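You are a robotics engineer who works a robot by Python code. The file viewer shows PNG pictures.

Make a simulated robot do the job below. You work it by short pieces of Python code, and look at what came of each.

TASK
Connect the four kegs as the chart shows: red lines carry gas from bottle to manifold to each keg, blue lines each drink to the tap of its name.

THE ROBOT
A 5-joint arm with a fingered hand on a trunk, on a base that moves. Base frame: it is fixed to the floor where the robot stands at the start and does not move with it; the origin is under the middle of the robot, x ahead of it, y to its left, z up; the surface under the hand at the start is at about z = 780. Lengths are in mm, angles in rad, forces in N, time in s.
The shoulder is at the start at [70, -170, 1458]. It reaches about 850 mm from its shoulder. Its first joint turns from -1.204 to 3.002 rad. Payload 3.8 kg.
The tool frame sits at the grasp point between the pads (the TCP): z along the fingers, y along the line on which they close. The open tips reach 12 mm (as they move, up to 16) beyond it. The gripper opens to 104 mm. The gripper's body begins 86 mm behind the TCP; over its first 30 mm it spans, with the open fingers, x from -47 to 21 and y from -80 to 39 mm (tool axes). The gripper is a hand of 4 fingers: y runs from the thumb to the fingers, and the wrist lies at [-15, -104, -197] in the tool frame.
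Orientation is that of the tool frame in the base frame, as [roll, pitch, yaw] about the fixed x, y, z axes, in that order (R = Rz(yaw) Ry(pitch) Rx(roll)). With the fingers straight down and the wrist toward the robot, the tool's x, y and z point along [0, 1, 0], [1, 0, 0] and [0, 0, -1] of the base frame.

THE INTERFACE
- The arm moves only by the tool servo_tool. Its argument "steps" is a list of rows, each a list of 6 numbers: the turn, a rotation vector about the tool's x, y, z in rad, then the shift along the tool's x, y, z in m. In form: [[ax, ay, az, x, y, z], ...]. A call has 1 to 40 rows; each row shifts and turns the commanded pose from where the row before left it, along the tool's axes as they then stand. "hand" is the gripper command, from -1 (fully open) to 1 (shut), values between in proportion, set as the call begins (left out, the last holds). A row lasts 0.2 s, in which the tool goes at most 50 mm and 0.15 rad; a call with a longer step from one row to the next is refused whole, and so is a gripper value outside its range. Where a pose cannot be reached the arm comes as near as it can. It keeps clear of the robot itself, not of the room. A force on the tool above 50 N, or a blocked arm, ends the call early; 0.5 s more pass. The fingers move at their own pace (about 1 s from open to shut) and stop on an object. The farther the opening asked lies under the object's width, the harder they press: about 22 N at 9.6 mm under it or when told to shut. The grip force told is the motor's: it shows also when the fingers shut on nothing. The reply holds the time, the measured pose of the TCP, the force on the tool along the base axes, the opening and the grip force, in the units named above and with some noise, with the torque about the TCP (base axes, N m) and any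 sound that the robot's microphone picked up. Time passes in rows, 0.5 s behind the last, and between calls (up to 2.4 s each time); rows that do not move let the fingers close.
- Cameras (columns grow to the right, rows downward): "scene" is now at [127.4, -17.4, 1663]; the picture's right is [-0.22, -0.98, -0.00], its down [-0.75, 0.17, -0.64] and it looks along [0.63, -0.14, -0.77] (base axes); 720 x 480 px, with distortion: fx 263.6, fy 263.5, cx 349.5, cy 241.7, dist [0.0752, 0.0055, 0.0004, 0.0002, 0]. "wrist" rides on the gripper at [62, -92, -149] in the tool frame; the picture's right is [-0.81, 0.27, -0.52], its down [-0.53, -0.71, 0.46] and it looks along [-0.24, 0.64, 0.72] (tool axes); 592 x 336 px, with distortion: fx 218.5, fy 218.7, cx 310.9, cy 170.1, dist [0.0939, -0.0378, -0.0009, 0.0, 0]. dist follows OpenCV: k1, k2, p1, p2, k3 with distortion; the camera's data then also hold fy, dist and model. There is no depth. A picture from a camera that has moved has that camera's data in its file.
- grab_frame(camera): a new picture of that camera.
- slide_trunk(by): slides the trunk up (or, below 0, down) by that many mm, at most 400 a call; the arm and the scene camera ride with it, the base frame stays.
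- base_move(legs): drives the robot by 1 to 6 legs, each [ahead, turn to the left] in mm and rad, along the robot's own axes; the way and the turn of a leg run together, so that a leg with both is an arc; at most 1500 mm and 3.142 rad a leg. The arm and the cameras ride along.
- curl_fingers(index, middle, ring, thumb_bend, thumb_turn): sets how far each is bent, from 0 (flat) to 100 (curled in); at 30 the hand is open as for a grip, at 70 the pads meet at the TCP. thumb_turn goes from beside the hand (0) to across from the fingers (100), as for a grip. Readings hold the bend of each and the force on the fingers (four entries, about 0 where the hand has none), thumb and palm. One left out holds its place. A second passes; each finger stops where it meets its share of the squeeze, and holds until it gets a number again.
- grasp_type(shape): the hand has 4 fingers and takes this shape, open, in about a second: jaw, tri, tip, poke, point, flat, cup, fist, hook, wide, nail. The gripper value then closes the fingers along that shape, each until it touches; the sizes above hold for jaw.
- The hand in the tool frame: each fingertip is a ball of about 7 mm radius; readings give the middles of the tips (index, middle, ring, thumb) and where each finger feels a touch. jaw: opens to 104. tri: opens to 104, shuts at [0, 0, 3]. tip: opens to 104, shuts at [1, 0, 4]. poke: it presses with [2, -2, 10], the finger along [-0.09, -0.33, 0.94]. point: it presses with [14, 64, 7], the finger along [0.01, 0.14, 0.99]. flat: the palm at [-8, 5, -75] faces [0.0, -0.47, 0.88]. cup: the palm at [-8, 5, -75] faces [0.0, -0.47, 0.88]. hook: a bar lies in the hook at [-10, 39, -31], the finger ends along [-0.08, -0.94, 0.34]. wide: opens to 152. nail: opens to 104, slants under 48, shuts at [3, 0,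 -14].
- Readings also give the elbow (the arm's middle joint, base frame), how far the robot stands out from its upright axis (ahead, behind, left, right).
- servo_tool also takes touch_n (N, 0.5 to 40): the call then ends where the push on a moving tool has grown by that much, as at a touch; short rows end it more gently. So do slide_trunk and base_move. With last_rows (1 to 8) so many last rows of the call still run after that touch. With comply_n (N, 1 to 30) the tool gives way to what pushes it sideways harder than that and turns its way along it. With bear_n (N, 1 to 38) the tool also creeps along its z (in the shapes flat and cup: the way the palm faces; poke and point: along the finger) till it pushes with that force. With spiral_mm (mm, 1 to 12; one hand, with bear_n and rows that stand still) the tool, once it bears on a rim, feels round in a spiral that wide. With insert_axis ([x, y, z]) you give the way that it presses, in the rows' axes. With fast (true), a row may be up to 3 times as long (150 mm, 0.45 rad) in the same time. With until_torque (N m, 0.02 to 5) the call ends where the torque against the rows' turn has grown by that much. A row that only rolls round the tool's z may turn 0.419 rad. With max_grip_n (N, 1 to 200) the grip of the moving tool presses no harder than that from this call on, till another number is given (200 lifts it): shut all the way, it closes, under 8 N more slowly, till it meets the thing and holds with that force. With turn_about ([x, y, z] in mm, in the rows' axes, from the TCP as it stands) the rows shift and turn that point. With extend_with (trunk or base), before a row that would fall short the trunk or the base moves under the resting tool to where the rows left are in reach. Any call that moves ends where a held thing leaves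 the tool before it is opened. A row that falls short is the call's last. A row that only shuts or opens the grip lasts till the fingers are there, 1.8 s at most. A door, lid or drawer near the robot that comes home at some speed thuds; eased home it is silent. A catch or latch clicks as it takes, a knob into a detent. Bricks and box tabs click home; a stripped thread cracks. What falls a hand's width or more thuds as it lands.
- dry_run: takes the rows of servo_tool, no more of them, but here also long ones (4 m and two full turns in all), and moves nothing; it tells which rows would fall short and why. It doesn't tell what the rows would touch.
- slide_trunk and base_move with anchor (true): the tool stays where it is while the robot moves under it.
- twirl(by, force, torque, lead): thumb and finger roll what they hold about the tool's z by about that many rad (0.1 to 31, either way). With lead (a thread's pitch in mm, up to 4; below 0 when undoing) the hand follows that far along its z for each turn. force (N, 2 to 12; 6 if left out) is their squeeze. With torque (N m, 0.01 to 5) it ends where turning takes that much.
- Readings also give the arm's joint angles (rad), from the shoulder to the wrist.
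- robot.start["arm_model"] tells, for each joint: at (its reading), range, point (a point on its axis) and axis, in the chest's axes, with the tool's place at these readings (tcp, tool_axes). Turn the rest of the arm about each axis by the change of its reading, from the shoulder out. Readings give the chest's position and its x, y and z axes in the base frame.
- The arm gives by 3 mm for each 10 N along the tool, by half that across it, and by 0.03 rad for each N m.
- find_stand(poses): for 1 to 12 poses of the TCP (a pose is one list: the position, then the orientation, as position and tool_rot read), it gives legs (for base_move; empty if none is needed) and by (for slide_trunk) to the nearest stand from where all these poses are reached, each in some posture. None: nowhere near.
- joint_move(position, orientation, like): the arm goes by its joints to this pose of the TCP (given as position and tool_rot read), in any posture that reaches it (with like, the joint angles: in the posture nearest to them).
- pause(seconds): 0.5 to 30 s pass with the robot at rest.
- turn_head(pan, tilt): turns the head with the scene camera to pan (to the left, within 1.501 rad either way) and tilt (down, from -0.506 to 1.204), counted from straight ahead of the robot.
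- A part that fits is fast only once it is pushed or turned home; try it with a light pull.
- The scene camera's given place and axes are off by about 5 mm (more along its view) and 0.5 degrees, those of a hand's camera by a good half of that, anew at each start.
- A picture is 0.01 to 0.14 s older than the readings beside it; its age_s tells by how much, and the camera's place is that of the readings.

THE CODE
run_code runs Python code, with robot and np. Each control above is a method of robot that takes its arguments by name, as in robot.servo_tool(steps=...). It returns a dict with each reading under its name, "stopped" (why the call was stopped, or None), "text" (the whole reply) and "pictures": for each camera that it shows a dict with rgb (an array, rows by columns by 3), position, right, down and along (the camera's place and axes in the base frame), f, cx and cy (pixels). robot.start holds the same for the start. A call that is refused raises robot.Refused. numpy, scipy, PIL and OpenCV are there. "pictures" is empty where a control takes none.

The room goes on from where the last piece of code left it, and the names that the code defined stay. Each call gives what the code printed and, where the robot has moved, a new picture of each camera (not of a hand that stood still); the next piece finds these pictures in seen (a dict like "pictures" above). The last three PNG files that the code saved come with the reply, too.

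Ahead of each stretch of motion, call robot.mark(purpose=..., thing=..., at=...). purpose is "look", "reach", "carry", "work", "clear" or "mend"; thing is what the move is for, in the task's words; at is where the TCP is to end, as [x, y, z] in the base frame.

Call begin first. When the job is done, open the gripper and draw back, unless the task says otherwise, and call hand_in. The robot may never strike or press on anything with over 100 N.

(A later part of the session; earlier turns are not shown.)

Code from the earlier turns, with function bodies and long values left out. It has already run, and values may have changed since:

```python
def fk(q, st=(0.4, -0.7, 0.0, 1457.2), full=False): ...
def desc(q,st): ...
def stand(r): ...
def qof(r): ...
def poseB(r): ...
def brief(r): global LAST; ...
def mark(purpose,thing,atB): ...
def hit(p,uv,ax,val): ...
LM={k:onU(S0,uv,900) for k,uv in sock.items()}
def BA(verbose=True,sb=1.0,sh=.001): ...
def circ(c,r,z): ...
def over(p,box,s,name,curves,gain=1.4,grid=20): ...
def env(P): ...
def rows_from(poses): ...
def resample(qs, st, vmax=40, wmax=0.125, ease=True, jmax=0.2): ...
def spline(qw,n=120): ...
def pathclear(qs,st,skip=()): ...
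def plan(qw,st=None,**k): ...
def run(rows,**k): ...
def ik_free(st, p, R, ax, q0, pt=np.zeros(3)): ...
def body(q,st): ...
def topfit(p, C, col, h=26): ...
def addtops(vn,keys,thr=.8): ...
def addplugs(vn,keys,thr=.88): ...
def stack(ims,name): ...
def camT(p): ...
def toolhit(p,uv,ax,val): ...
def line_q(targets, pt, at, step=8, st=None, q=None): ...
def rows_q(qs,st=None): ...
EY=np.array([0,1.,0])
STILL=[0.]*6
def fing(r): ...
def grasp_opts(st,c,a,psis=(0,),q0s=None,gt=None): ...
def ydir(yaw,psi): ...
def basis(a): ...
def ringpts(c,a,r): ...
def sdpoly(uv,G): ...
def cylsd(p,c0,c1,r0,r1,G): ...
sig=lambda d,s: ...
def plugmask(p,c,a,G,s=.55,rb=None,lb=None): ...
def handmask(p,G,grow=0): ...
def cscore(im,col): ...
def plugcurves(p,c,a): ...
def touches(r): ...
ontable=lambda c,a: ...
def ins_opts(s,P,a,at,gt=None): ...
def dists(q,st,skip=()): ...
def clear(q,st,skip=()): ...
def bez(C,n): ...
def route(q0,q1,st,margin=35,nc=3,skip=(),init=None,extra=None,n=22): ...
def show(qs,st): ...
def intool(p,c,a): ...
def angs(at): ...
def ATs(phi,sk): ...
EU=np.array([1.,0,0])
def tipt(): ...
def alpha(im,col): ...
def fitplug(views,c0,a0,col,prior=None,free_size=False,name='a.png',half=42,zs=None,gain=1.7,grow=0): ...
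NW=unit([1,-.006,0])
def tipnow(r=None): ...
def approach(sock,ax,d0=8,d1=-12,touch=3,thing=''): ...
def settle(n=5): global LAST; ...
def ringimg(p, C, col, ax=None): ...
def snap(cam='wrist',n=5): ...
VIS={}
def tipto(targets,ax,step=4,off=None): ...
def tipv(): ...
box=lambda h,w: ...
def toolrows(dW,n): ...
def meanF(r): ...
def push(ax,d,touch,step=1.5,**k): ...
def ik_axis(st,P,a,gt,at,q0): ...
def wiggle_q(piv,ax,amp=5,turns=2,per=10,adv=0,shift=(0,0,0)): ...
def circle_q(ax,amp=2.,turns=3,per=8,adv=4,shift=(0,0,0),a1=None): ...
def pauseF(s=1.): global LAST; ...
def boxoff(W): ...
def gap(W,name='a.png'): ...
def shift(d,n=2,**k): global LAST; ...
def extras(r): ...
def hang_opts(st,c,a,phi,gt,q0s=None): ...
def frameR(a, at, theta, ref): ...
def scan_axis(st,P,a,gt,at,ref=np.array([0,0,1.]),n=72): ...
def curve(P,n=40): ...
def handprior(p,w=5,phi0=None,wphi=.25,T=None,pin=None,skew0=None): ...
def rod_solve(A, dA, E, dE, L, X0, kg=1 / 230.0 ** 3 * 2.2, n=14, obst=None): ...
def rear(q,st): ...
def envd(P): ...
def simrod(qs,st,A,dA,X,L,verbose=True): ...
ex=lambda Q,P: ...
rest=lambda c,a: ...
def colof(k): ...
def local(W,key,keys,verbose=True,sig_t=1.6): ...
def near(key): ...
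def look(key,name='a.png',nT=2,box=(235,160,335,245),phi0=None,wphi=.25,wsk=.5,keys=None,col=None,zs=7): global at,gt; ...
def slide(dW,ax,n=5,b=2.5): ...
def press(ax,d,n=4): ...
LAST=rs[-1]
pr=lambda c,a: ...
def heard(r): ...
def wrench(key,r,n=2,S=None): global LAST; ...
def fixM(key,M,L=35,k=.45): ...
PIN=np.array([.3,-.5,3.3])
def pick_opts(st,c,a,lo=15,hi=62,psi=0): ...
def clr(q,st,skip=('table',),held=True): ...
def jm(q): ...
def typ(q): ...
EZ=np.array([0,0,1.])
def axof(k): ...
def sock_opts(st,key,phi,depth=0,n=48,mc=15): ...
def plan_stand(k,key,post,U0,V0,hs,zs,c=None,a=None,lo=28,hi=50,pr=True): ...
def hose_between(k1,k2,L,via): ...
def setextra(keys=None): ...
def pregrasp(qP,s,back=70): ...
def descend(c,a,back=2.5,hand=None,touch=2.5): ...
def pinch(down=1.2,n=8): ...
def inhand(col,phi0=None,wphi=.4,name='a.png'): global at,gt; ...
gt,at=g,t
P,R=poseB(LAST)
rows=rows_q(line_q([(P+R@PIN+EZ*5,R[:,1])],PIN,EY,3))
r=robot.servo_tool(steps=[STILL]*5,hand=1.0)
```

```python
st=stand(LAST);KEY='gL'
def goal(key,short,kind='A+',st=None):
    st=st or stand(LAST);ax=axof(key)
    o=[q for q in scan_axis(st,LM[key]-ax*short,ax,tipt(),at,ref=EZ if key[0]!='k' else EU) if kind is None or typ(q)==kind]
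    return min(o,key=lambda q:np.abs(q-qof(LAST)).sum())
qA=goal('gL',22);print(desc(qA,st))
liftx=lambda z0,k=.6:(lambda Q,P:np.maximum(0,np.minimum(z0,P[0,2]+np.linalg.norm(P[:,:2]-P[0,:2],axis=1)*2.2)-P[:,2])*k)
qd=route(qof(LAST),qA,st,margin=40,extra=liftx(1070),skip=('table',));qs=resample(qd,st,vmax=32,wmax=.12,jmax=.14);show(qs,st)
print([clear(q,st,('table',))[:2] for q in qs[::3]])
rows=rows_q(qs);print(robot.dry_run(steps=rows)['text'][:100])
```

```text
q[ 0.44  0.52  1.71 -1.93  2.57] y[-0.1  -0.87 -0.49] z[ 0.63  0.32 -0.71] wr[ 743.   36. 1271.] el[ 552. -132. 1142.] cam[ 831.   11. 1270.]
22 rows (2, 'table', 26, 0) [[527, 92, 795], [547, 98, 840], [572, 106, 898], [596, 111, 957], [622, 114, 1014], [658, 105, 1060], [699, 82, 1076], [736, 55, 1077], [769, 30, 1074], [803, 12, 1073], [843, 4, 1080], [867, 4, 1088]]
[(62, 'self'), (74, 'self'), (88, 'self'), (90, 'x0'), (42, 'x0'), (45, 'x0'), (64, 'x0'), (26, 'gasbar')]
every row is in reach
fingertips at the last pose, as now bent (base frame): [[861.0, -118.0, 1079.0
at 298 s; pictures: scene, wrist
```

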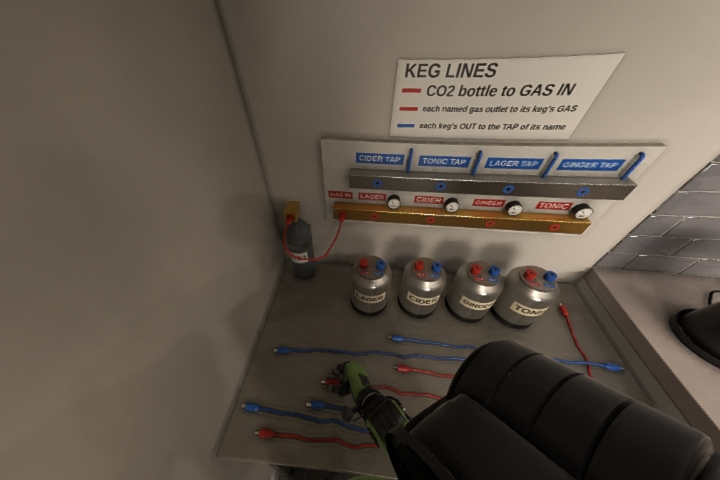

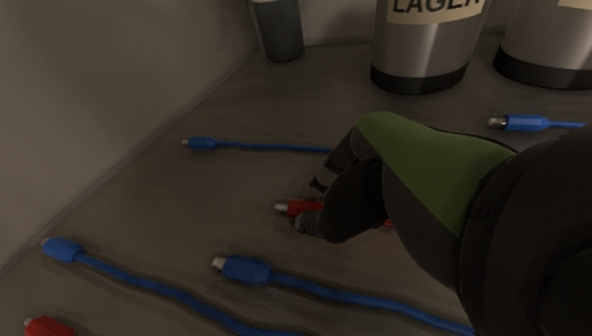

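```python
r=robot.slide_trunk(by=55);brief(r);fing(r)
st=stand(LAST);qA=goal('gL',22);print(desc(qA,st))
qd=route(qof(LAST),qA,st,margin=40,extra=liftx(1070),skip=('table',));qs=resample(qd,st,vmax=32,wmax=.12,jmax=.14);show(qs,st)
r=run(rows_q(qs[:10]));fing(r);inhand('r',None)
```

```text
t=299.0 stop=None P=[526.4  90.6 849.8] F=[ 0.1  0.3 -0.6] T=[-0.01  0.02  0.01] w=8.1 gf=9.8 q=[-0.503  0.049  1.642 -0.229  1.004] st=[ 164.533  -19.014    0.702 1448.5  ]
    ['touch: [[0.0, 11.4, 3.5], -, -, [-2.7, -4.2, 2.7]]']
   tips [[0.0, 15.6, 3.8], [-7.5, -2.9, -58.7], [-24.8, -4.5, -66.7], [-1.5, -10.1, 3.6]] forces [10.0, 0.0, 0.0, 0.1, 10.1, 0.0] bend [63.0, 100.0, 100.0, 69.0, 100.0]
q[ 0.36  0.49  1.64 -1.78  2.62] y[-0.1  -0.85 -0.51] z[ 0.63  0.34 -0.7 ] wr[ 743.   31. 1272.] el[ 533. -139. 1180.] cam[ 831.    7. 1271.]
21 rows (19, 'gasbar', 27, 21) [[527, 90, 850], [546, 98, 893], [569, 105, 951], [594, 108, 1008], [622, 107, 1052], [662, 95, 1074], [709, 73, 1078], [753, 47, 1074], [793, 24, 1070], [829, 8, 1071], [861, 4, 1084]]
t=301.6 stop=None P=[ 640.4  105.8 1065.8] F=[-0.3 -0.6  0.1] T=[-0.01  0.02 -0.03] w=8.9 gf=9.9 q=[-0.424  0.356  2.201 -0.757  1.906] st=[ 164.93   -18.963    0.702 1448.4  ]
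    ['touch: [[0.3, 10.6, 4.1], -, -, [-2.4, -5.4, 3.8]]', "joints allow a turn about the tool's z of: [0.0, 0.0]"]
   tips [[0.7, 13.4, 3.5], [-8.4, -1.7, -59.0], [-24.8, -4.5, -66.7], [-3.1, -10.4, 3.1]] forces [9.8, 0.0, 0.0, 0.0, 9.8, 0.0] bend [64.0, 100.0, 100.0, 69.0, 100.0]
   in hand [-0.8  2.3  6.6] phi 35.8 skew -8.9 offset 3.3 T [ 0.35 10.25  3.7 ] [-2.45 -5.2   2.85] world [ 643.5  112.3 1061.6] [0.26 0.84 0.48] [9.7, 0.1, 0.0, 0.1, 9.6, 0.1]
at 303 s; pictures: scene, wrist, a.png
```

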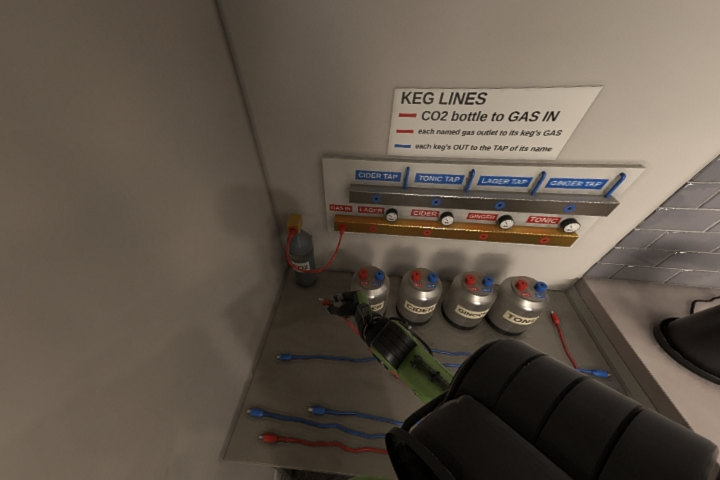

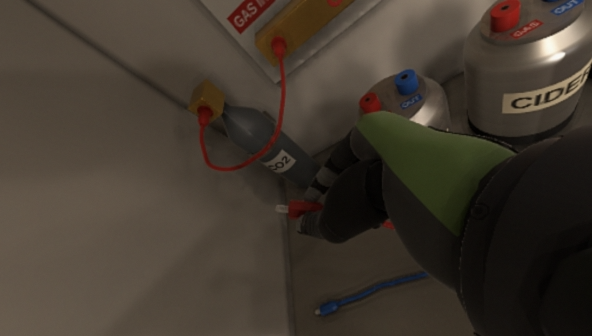

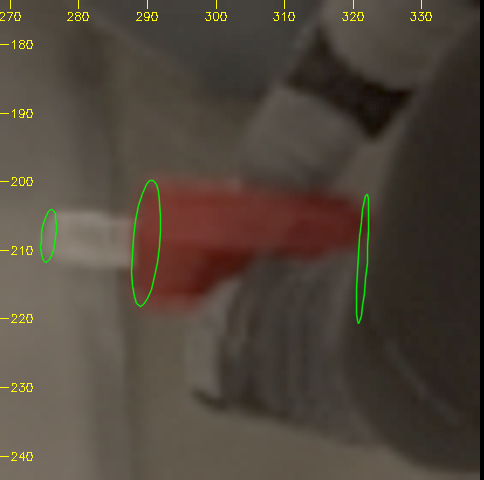

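```python
st=stand(LAST);qA=goal('gL',20);print(desc(qA,st))
qd=route(qof(LAST),qA,st,margin=40,extra=lambda Q,P:np.maximum(0,1068-P[:,2])*.6,skip=('table',));qs=resample(qd,st,vmax=30,wmax=.11,jmax=.13);show(qs,st)
r=run(rows_q(qs));fing(r);look('gL',phi0=37,box=(225,160,335,245))
```

```text
q[ 0.43  0.48  1.56 -1.84  2.58] y[-0.16 -0.86 -0.48] z[ 0.58  0.31 -0.75] wr[ 761.   38. 1281.] el[ 546. -124. 1188.] cam[ 848.   12. 1273.]
14 rows (16, 'gasbar', 27, 14) [[640, 105, 1066], [671, 90, 1068], [714, 66, 1068], [754, 45, 1067], [790, 29, 1068], [823, 21, 1072], [855, 12, 1081], [870, 3, 1089]]
t=306.1 stop=None P=[ 871.1    3.8 1088.8] F=[ 0.3  0.  -0.2] T=[-0.03 -0.01 -0.03] w=8.0 gf=9.8 q=[ 0.433  0.482  1.564 -1.847  2.58 ] st=[ 164.447  -19.125    0.702 1448.5  ]
    ['touch: [[0.2, 10.1, 3.7], -, -, [-0.9, -5.2, 3.8]]', "joints allow a turn about the tool's z of: [0.0, 0.0]"]
   tips [[0.9, 14.1, 3.7], [-8.4, -1.7, -59.0], [-24.8, -4.5, -66.7], [-1.7, -11.9, 3.9]] forces [10.6, 0.0, 0.0, 0.1, 10.2, 0.0] bend [64.0, 100.0, 100.0, 70.0, 100.0]
   in hand [-1.1  2.5  7.1] phi 27.8 skew -7.6 tip-sock [-19.2  -2.3   3.2] axis [ 0.99  -0.087  0.111] cost 11.3 local [ 0.2  0.6 -0.6] ray [ 0.35 -0.05 -0.93] grip 10.8 10.5
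at 308 s; pictures: scene, wrist, a.png
```

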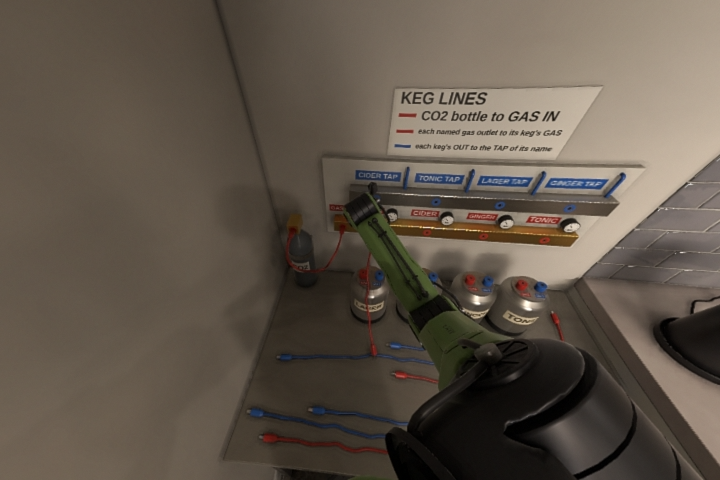

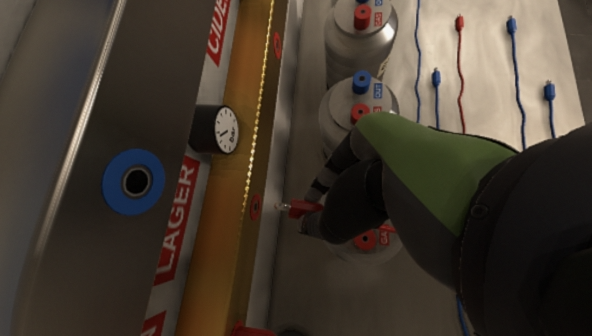

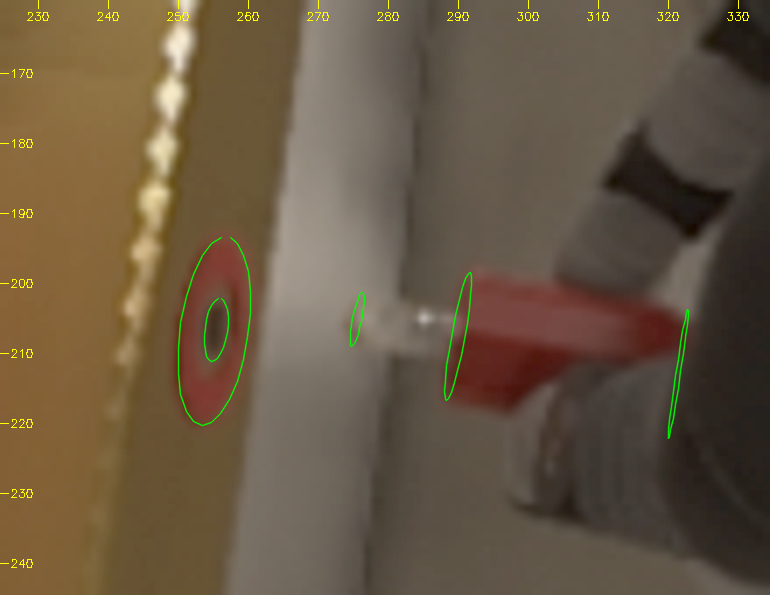

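```python
look('gL',nT=0,phi0=None,box=(265,185,330,230),zs=12)
W=VIS['W'];P,R=W['pose']
for ph in (14,20,26,32):
    hp=handprior(W,T=touches(LAST),phi0=ph,wphi=5)
    c,a=fitplug([W],P+R@gt,R@ATs(ph,-7),'r',hp,half=32,name=None,grow=-3);g,t=intool(W,c,a);print(ph,g.round(1),angs(t),round(fitplug.cost,2),(c+a*27-VIS['S']).round(1))
print(touches(LAST),LAST['fingertips'])
```

```text
in hand [-0.8  2.6  7.3] phi 22.1 skew -10.3 tip-sock [-19.3  -2.3   6. ] axis [ 0.972 -0.09   0.217] cost 11.1 local [ 0.2  0.5 -0.5] ray [ 0.35 -0.05 -0.93] grip 10.8 10.5
14 [-0.7  2.6  7.2] phi 14.0 skew -14.1 11.69 [-20.5  -2.4  10.1]
20 [-0.7  2.6  7.3] phi 20.0 skew -11.1 11.19 [-19.5  -2.5   7.1]
26 [-1.2  2.7  7.2] phi 26.0 skew -7.9 11.21 [-19.3  -2.6   3.8]
32 [-1.7  2.8  7.1] phi 32.0 skew -4.1 11.81 [-19.6  -2.8   0.3]
[array([0. , 9. , 3.9]), None, None, array([-1.2, -4.1,  2.5])] [[0.9, 14.1, 3.7], [-8.4, -1.7, -59.0], [-24.8, -4.5, -66.7], [-3.7, -10.1, 2.9]]
at 309 s; pictures: a.png
```

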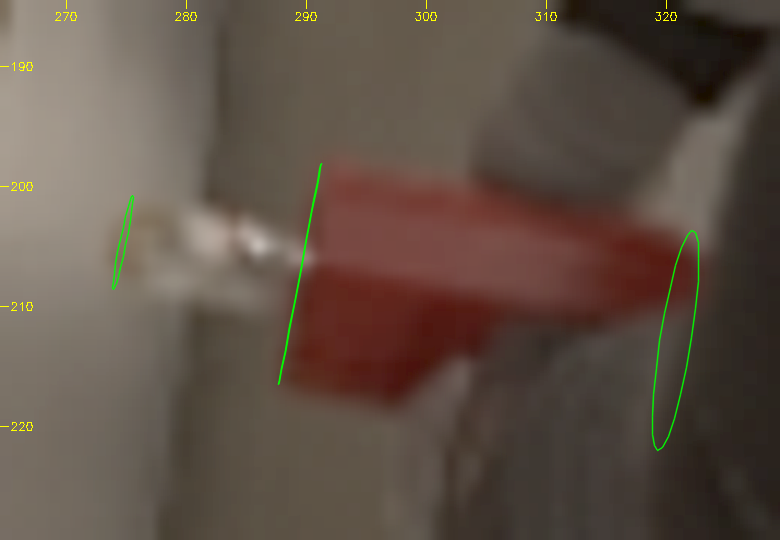

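```python
gt=np.array([-1.,2.6,7.2]);at=ATs(24,-9)
qs=tipto([LM['gL']-NW*4],NW,5);print(len(qs),qs[-1],clr(qs[-1],st));print(line_q([(LM['gL']+NW*13,NW)],tipt(),at,10,q=qs[-1])[-1])
mark('work','red line into the LAGER gas outlet',fk(qs[-1],st)[0])
r=run(rows_q(qs));look('gL',nT=1,phi0=24,box=(250,175,330,235),zs=10)
```

```text
5 [ 0.598  0.474  1.331 -1.907  2.361] (34, 'tapbar', 23)
[ 0.649  0.48   1.241 -1.858  2.341]
t=309.9 stop=None P=[ 887.4    5.  1087.9] F=[-0.9 -0.1 -0.4] T=[-0.01 -0.01  0.01] w=9.4 gf=9.9 q=[ 0.6    0.473  1.326 -1.902  2.363] st=[ 164.732  -18.988    0.702 1448.4  ]
    ['touch: [[-0.2, 10.2, 3.9], -, -, [-1.1, -5.2, 3.8]]', "joints allow a turn about the tool's z of: [0.0, 0.0]"]
   in hand [-0.3  2.2  6.5] phi 21.9 skew -5.3 tip-sock [-2.8 -0.8  0.2] axis [ 0.997 -0.08   0.012] cost 8.5 local [ 0.1  1.7 -0.2] ray [ 0.12 -0.12 -0.98] grip 10.3 10.4
at 311 s; pictures: scene, wrist, a.png
```

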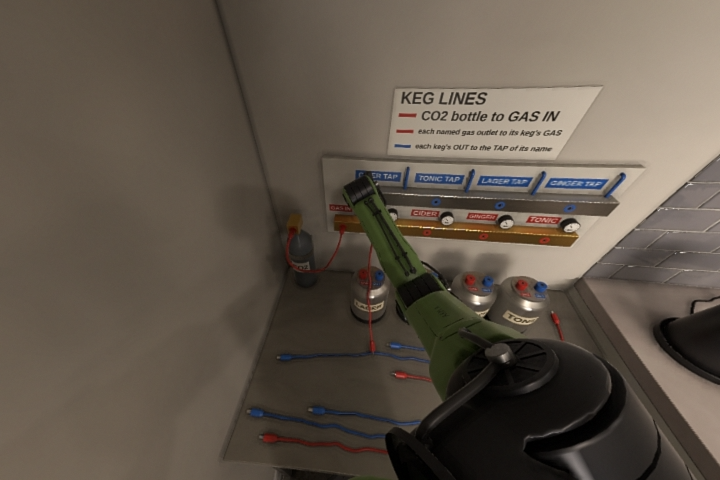

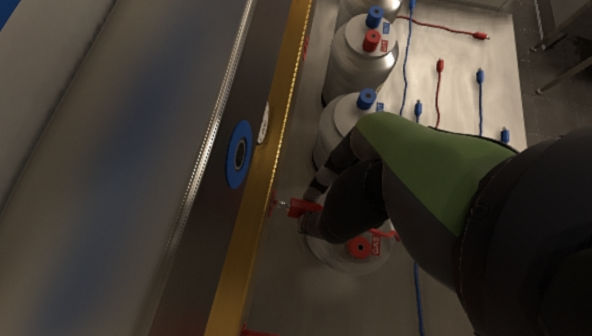

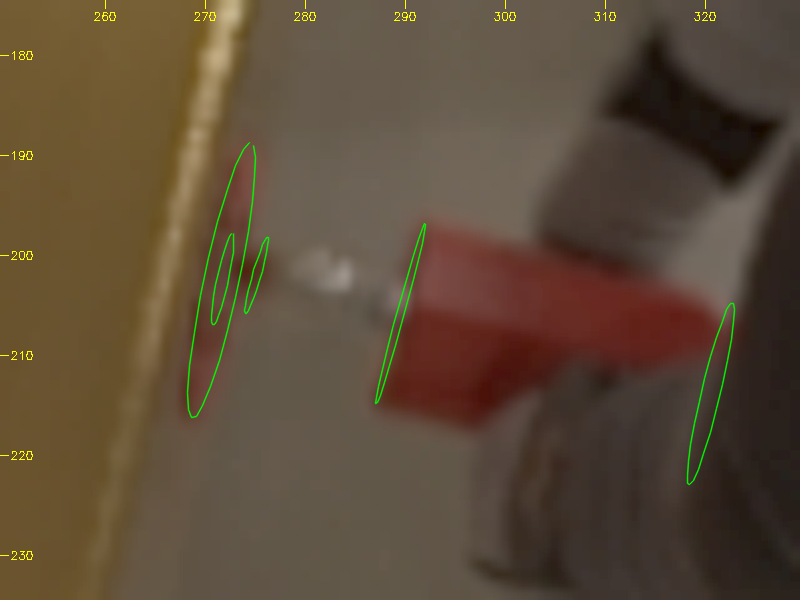

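```python
def enter(key,corr,depth=9,touch=2.5):
    ax=axof(key);t,aa=tipnow();d0=(VIS['S']-VIS['tip'])@ax;corr=np.array(corr,float)
    qs=line_q([(t+corr+ax*max(d0-2,0.3),aa),(t+corr+ax*(d0+depth),aa)],tipt(),at,1.6)
    r=run(rows_q(qs),touch_n=touch);w=tipnow()[0]-t;print('   went',w.round(1),'depth',round(w@ax-d0,1));return r
r=enter('gL',[0,1.0,-1.5]);print(pauseF(.5));fing(LAST)
W=snap();over(W,(250,175,330,235),10,'a.png',[],1.9,10);
```

```text
t=312.7 stop=stopped in row 5: the force on the tool changed by as much as was asked; the commanded pose now lies on the row's line, as far along as the tool got P=[ 891.1    6.2 1087.1] F=[-1.1 -0.1 -0.5] T=[-0.04 -0.01 -0.02] w=9.0 gf=12.9 q=[ 0.607  0.471  1.309 -1.89   2.361] st=[ 164.546  -19.113    0.702 1448.4  ]
    ['touch: [[0.4, 10.2, 4.4], -, -, [-0.8, -5.1, 2.5]]', "joints allow a turn about the tool's z of: [0.0, 0.0]", "stopped in row 5: the force on the tool changed by as much as was asked; the commanded pose now lies on the row's line, as far along as the tool got"]
   went [ 3.6  1.5 -1.1] depth 0.8
[-0.711 -0.272 -1.17 ]
   tips [[1.3, 14.8, 3.7], [-8.4, -1.7, -59.0], [-24.8, -4.5, -66.7], [-2.1, -11.2, 3.2]] forces [10.8, 0.0, 0.1, 0.0, 9.9, 0.1] bend [64.0, 100.0, 100.0, 69.0, 100.0]
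at 314 s; pictures: scene, wrist, a.png
```

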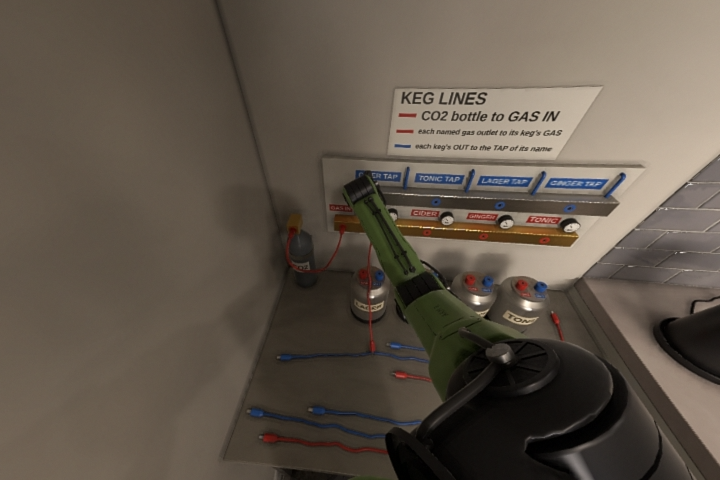

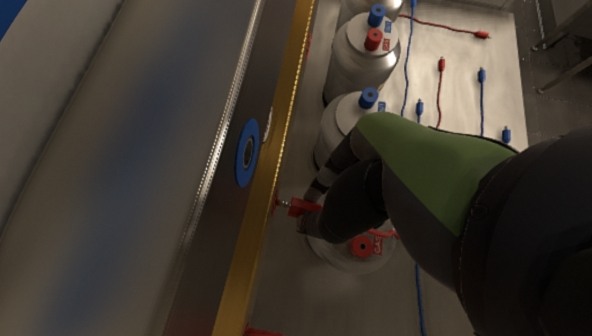

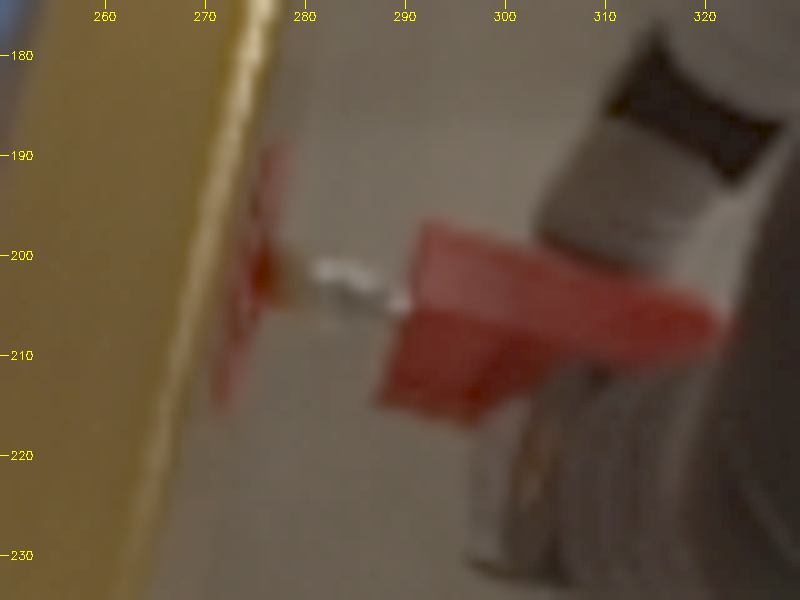

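```python
t,aa=tipnow();qs=line_q([(t-EZ*1.8,aa),(t-EZ*1.8+NW*9,aa)],tipt(),at,1.8);r=run(rows_q(qs),touch_n=2.5);print((tipnow()[0]-t).round(1));print(pauseF(.5));fing(LAST)
W=snap();over(W,(250,175,330,235),10,'a.png',[],1.9,10);
```

```text
t=317.9 stop=stopped in row 4: the force on the tool changed by as much as was asked; the commanded pose now lies on the row's line, as far along as the tool got P=[ 890.3    5.5 1085.3] F=[-1.3 -0.4 -0.8] T=[-0.01  0.06 -0.06] w=10.3 gf=13.7 q=[ 0.606  0.471  1.302 -1.885  2.363] st=[ 162.735  -19.142    0.702 1447.9  ]
    ['touch: [[1.1, 10.1, 3.1], -, -, [-0.6, -5.5, 2.6]]', "joints allow a turn about the tool's z of: [0.0, 0.0]", "stopped in row 4: the force on the tool changed by as much as was asked; the commanded pose now lies on the row's line, as far along as the tool got"]
[-0.7 -0.4 -1.9]
[-2.145 -0.889 -0.85 ]
   tips [[3.7, 12.5, 3.1], [-8.4, -1.7, -59.0], [-24.8, -4.5, -66.7], [-6.2, -9.6, 1.6]] forces [21.4, 0.0, 0.1, 0.1, 21.3, 0.1] bend [66.0, 100.0, 100.0, 69.0, 100.0]
at 319 s; pictures: scene, wrist, a.png
```

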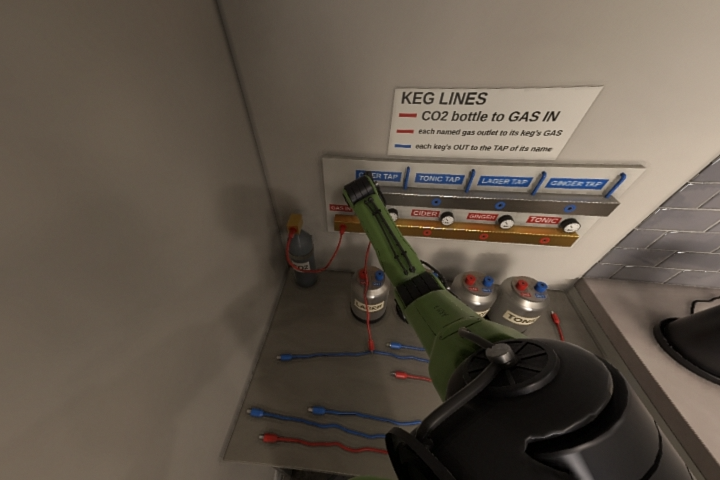

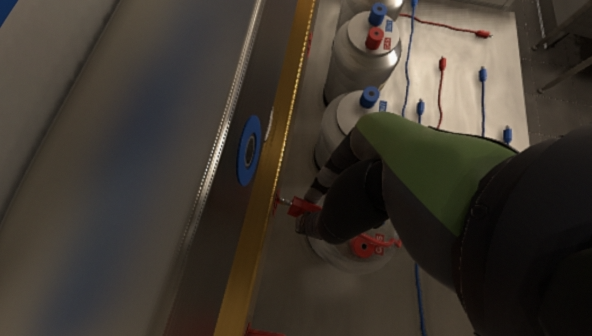

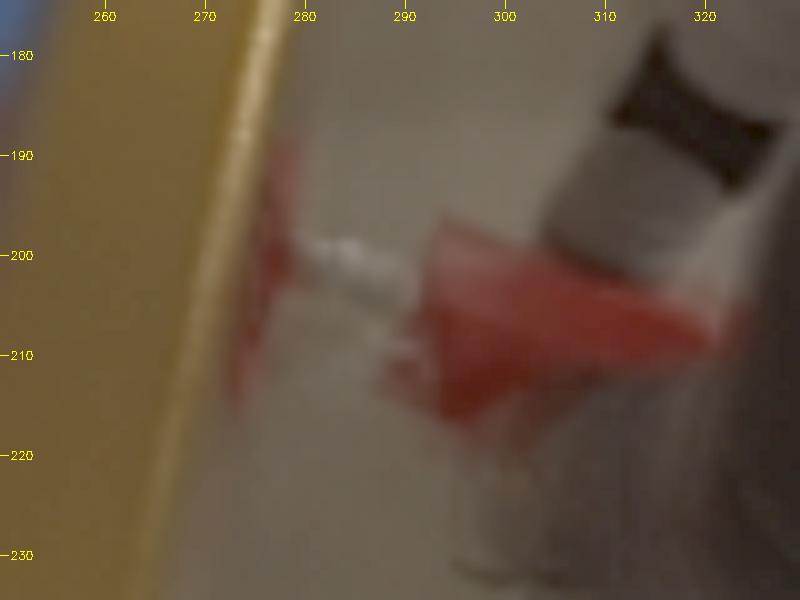

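```python
print(pauseF(.5));fing(LAST);print(touches(LAST),LAST['gripper_force'])
W=snap(n=3);over(W,(250,175,340,240),10,'a.png',[],1.9,10);
S=snap('scene');over(S,(330,190,410,290),8,'b.png',[],1.9,10);
```

```text
[-0.432  0.146 -0.98 ]
   tips [[-0.5, 13.3, 3.9], [-8.4, -1.7, -59.0], [-24.8, -4.5, -66.7], [-0.6, -11.4, 3.2]] forces [10.3, 0.0, 0.0, 0.0, 10.5, 0.1] bend [64.0, 100.0, 100.0, 68.0, 100.0]
[array([ 0. , 10.3,  4.4]), None, None, array([-1.6, -6.4,  2.9])] 9.6
at 322 s; pictures: scene, wrist, a.png, b.png
```

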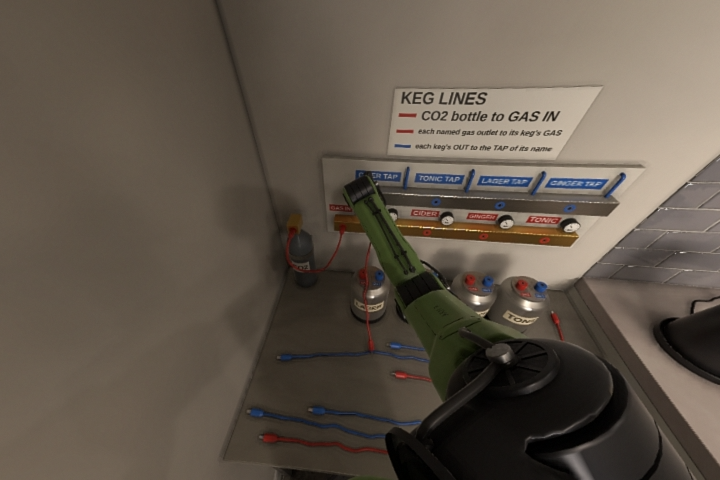

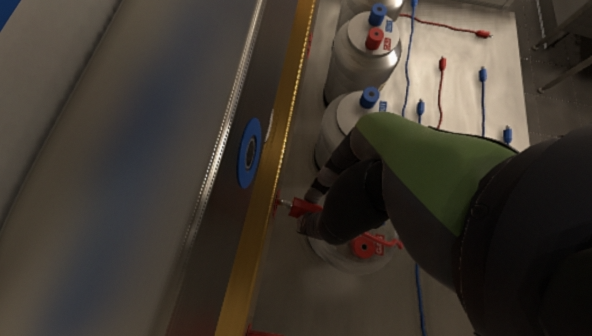

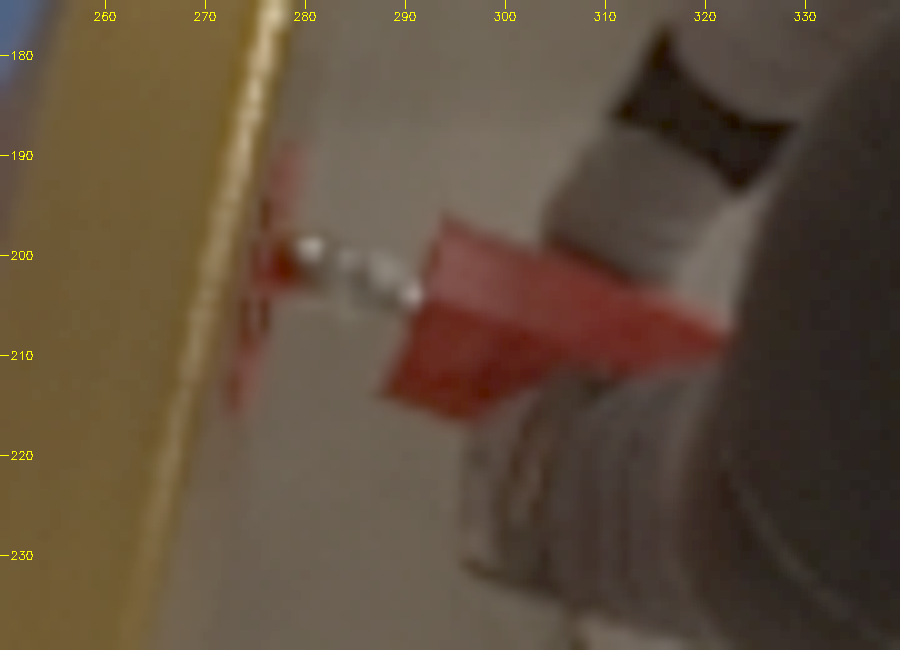

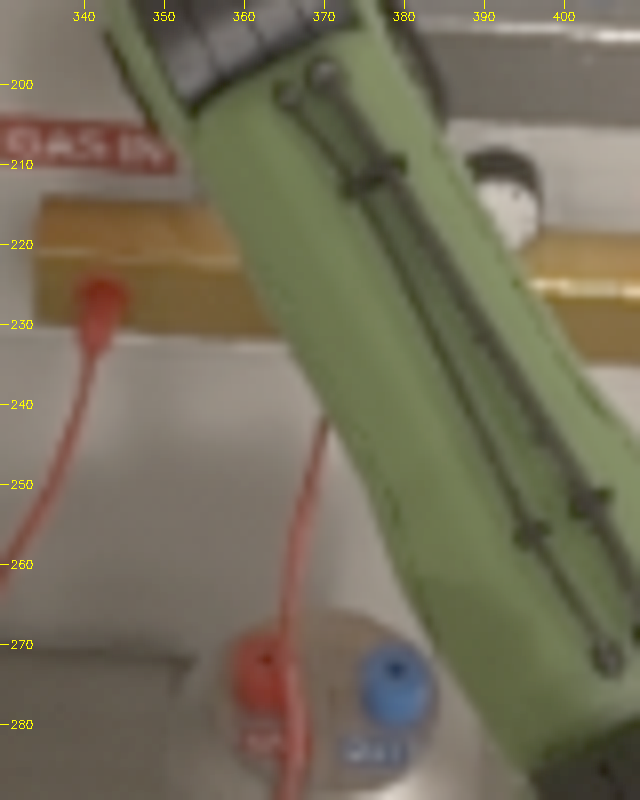

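```python
def lookin(key,depth,name='a.png',box=(250,175,340,240),w=1.0,nT=1):
    # plug whose pin is in the socket: tie the pin to the hole
    global gt,at
    ax=axof(key);T=settle(nT)[0] if nT else touches(LAST);W=snap(n=3);P,R=W['pose'];S=local(W,key,near(key),verbose=False);hp=handprior(W,T=T)
    def pr(c,a):
        d=c+a*((S-c)@ax/(a@ax))-S;return hp(c,a)+list(d*w)+[(((c+a*27-S)@ax)-depth)*.5]
    c,a=fitplug([W],P+R@gt,R@at,colof(key),pr,half=32,name=None,grow=-3);gt,at=intool(W,c,a);tip=c+a*27
    VIS.update(tip=tip,W=W,T=T,a=a,S=S,c=c);VIS['off']=tipnow()[0]-tip+(S-LM[key])
    print('   in hand',gt.round(1),angs(at),'tip-sock',(tip-S).round(1),'centre-sock',(c-S).round(1),'axis',a.round(3),'cost',round(fitplug.cost,1))
    over(W,box,10,name,plugcurves(W,c,a)+[ringpts(S,ax,12)],1.9,10)
lookin('gL',1,w=.5)
```

```text
in hand [-1.6  2.2  6.8] phi 15.2 skew -6.8 tip-sock [-0.  -0.5  0. ] centre-sock [-26.7   2.3  -3.4] axis [ 0.987 -0.101  0.128] cost 6.9
at 323 s; pictures: scene, wrist, a.png
```

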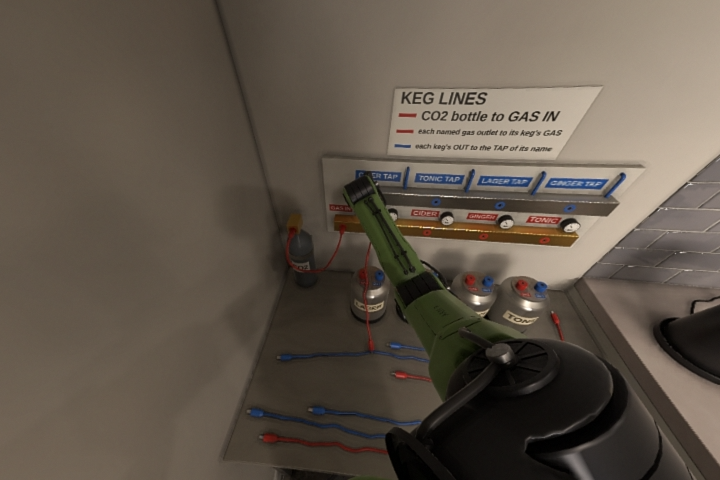

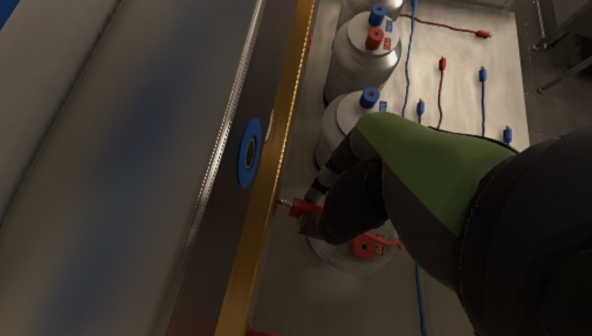

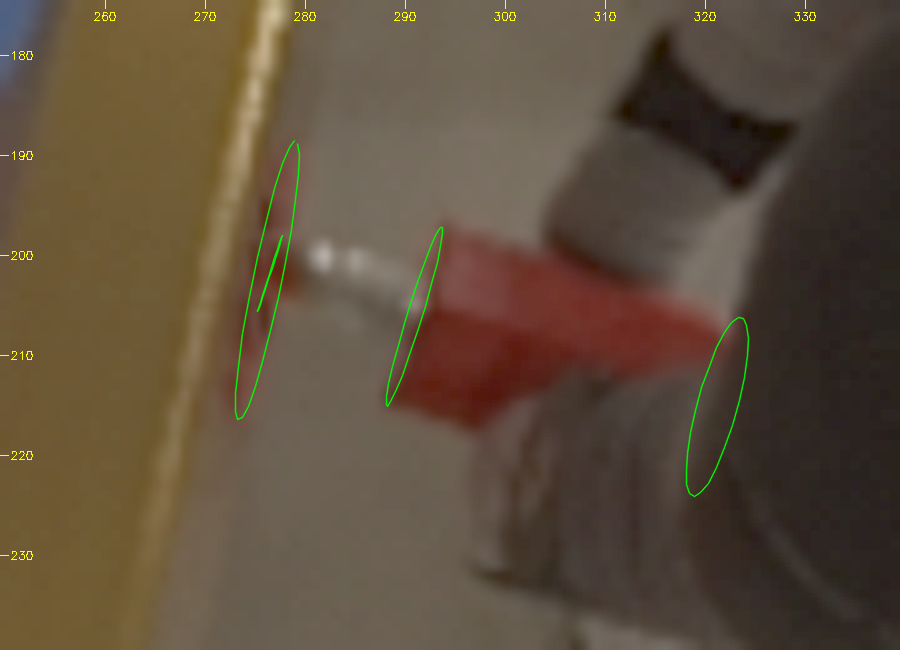

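```python
t,aa=tipnow();d=np.array([1.,-2.,4.]);qs=line_q([(t+d,aa),(t+d+NW*9,aa)],tipt(),at,1.8);r=run(rows_q(qs),touch_n=4);print((tipnow()[0]-t).round(1));print(pauseF(.5));fing(LAST)
lookin('gL',4,w=.3,nT=0)
```

```text
t=324.3 stop=stopped in row 5: the force on the tool changed by as much as was asked; the commanded pose now lies on the row's line, as far along as the tool got P=[ 891.7    4.7 1089.4] F=[-0.7  1.1 -1.1] T=[-0.01  0.04  0.02] w=8.9 gf=20.5 q=[ 0.614  0.476  1.3   -1.89   2.358] st=[ 164.557  -18.406    0.702 1447.9  ]
    ['touch: [[0.0, 10.1, 4.0], -, -, [-2.6, -5.5, 2.7]]', "joints allow a turn about the tool's z of: [0.0, 0.0]", "stopped in row 5: the force on the tool changed by as much as was asked; the commanded pose now lies on the row's line, as far along as the tool got"]
[ 0.1 -1.5  3.4]
[-1.433 -0.223 -1.28 ]
   tips [[7.9, 12.0, 4.8], [-8.4, -1.7, -59.0], [-24.8, -4.5, -66.7], [-8.3, -7.1, 1.9]] forces [15.9, 0.1, 0.0, 0.1, 16.1, 0.0] bend [67.0, 100.0, 100.0, 70.0, 100.0]
   in hand [-4.9  3.9  7.2] phi 26.6 skew -26.3 tip-sock [-2.7  6.7  0.9] centre-sock [-28.5  -0.9  -1.4] axis [0.955 0.282 0.085] cost 17.3
at 325 s; pictures: scene, wrist, a.png
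```

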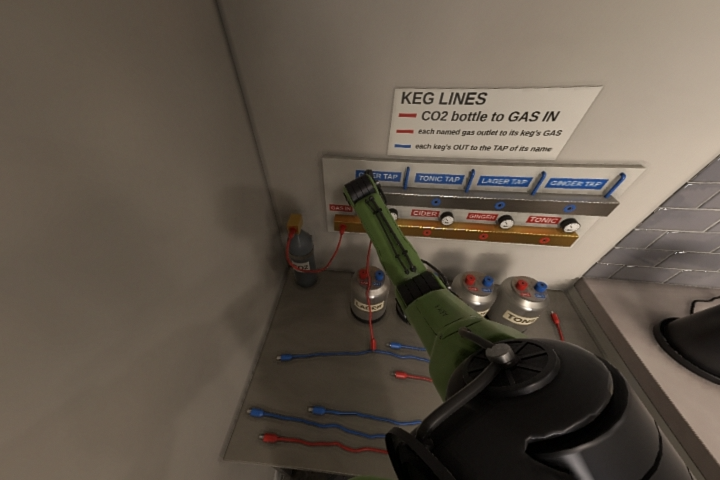

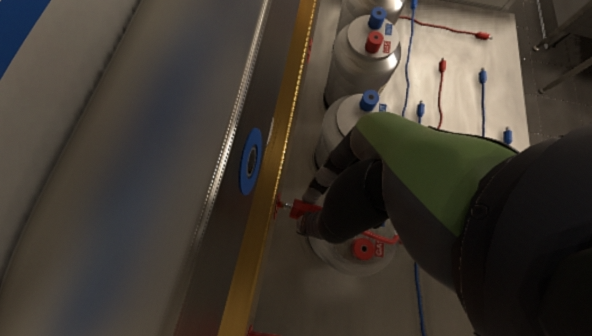

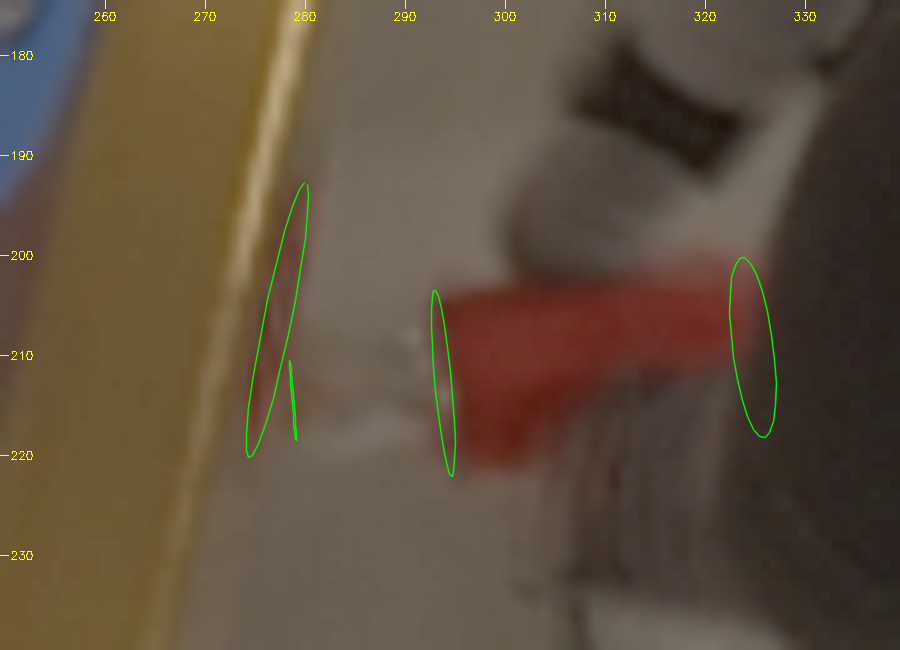

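```python
print(pauseF(.5));fing(LAST);print(touches(LAST),LAST['gripper_force'],poseB(LAST)[0])
gt=np.array([-1.6,2.2,6.8]);at=ATs(18,-6)
look('gL',nT=2,box=(255,180,335,235),zs=12)
```

```text
[-0.133  0.255  0.26 ]
   tips [[2.4, 6.0, 4.8], [-7.5, -4.1, -46.7], [-24.8, -6.6, -54.8], [-0.3, -5.1, 4.0]] forces [0.0, 0.0, 0.1, 0.0, 0.1, 0.0] bend [66.0, 93.0, 95.0, 70.0, 100.0]
[] 20.0 [ 892.672    3.291 1089.7  ]
   in hand [-14.2  -2.4   4.8] phi 22.9 skew -27.1 tip-sock [-11.4  14.8   3.9] axis [0.952 0.271 0.144] cost 0.1 local [ 0.4  1.3 -0.5] ray [ 0.1  -0.11 -0.99] grip 0.0 0.0
at 328 s; pictures: scene, wrist, a.png
```

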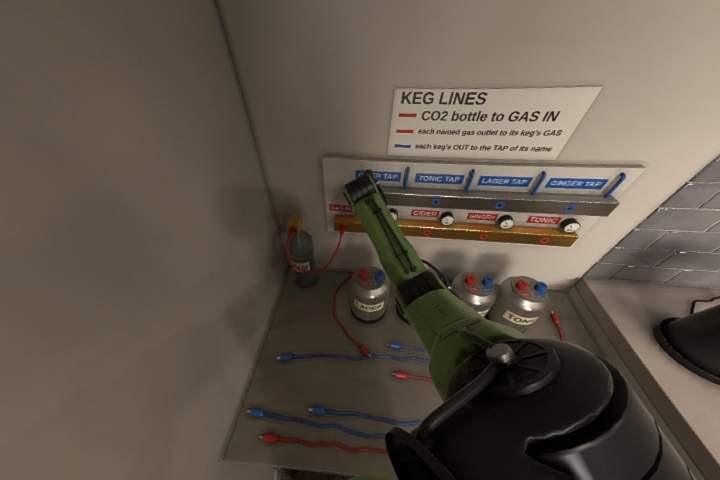

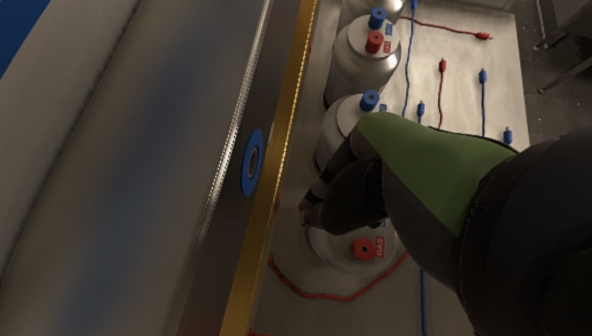

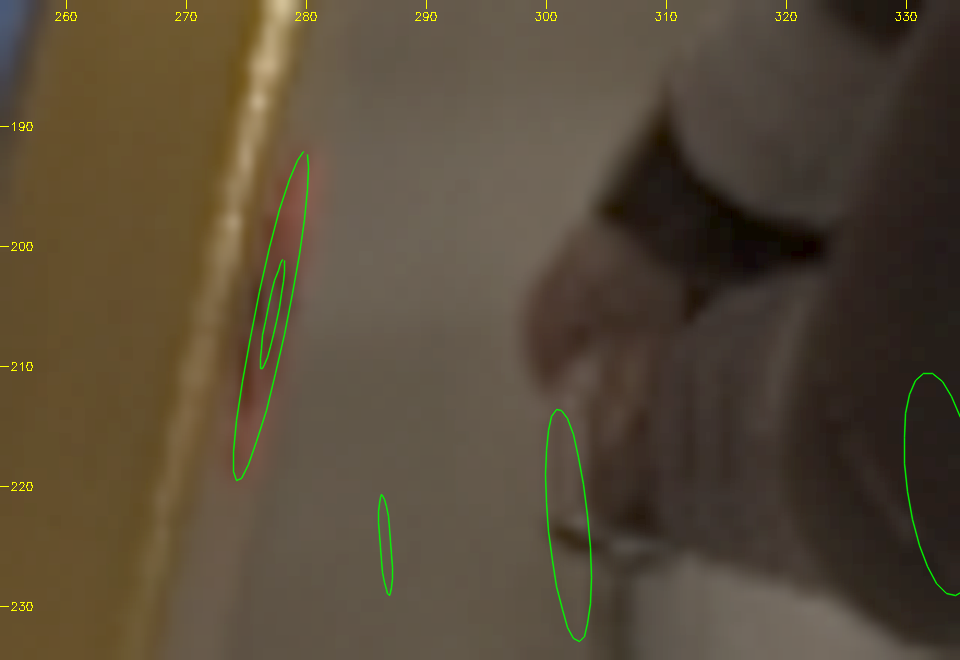

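```python
W=snap();S=snap('scene')
over(S,(300,250,440,390),7,'a.png',[],1.7,20);over(W,(240,180,460,336),5,'b.png',[],1.7,20)
print(hit(S,(366,351),2,788),hit(S,(334,310),2,783),hit(S,(350,275),2,783),hit(W,(270,262),2,783),hit(W,(340,298),2,783),hit(W,(405,258),2,783))
```

```text
[647.001  -1.501 788.   ] [787.163 123.721 783.   ] [953.969  79.388 783.   ] [941.308  84.284 783.   ] [790.744 126.683 783.   ] [661.834  31.681 783.   ]
at 332 s; pictures: a.png, b.png
```

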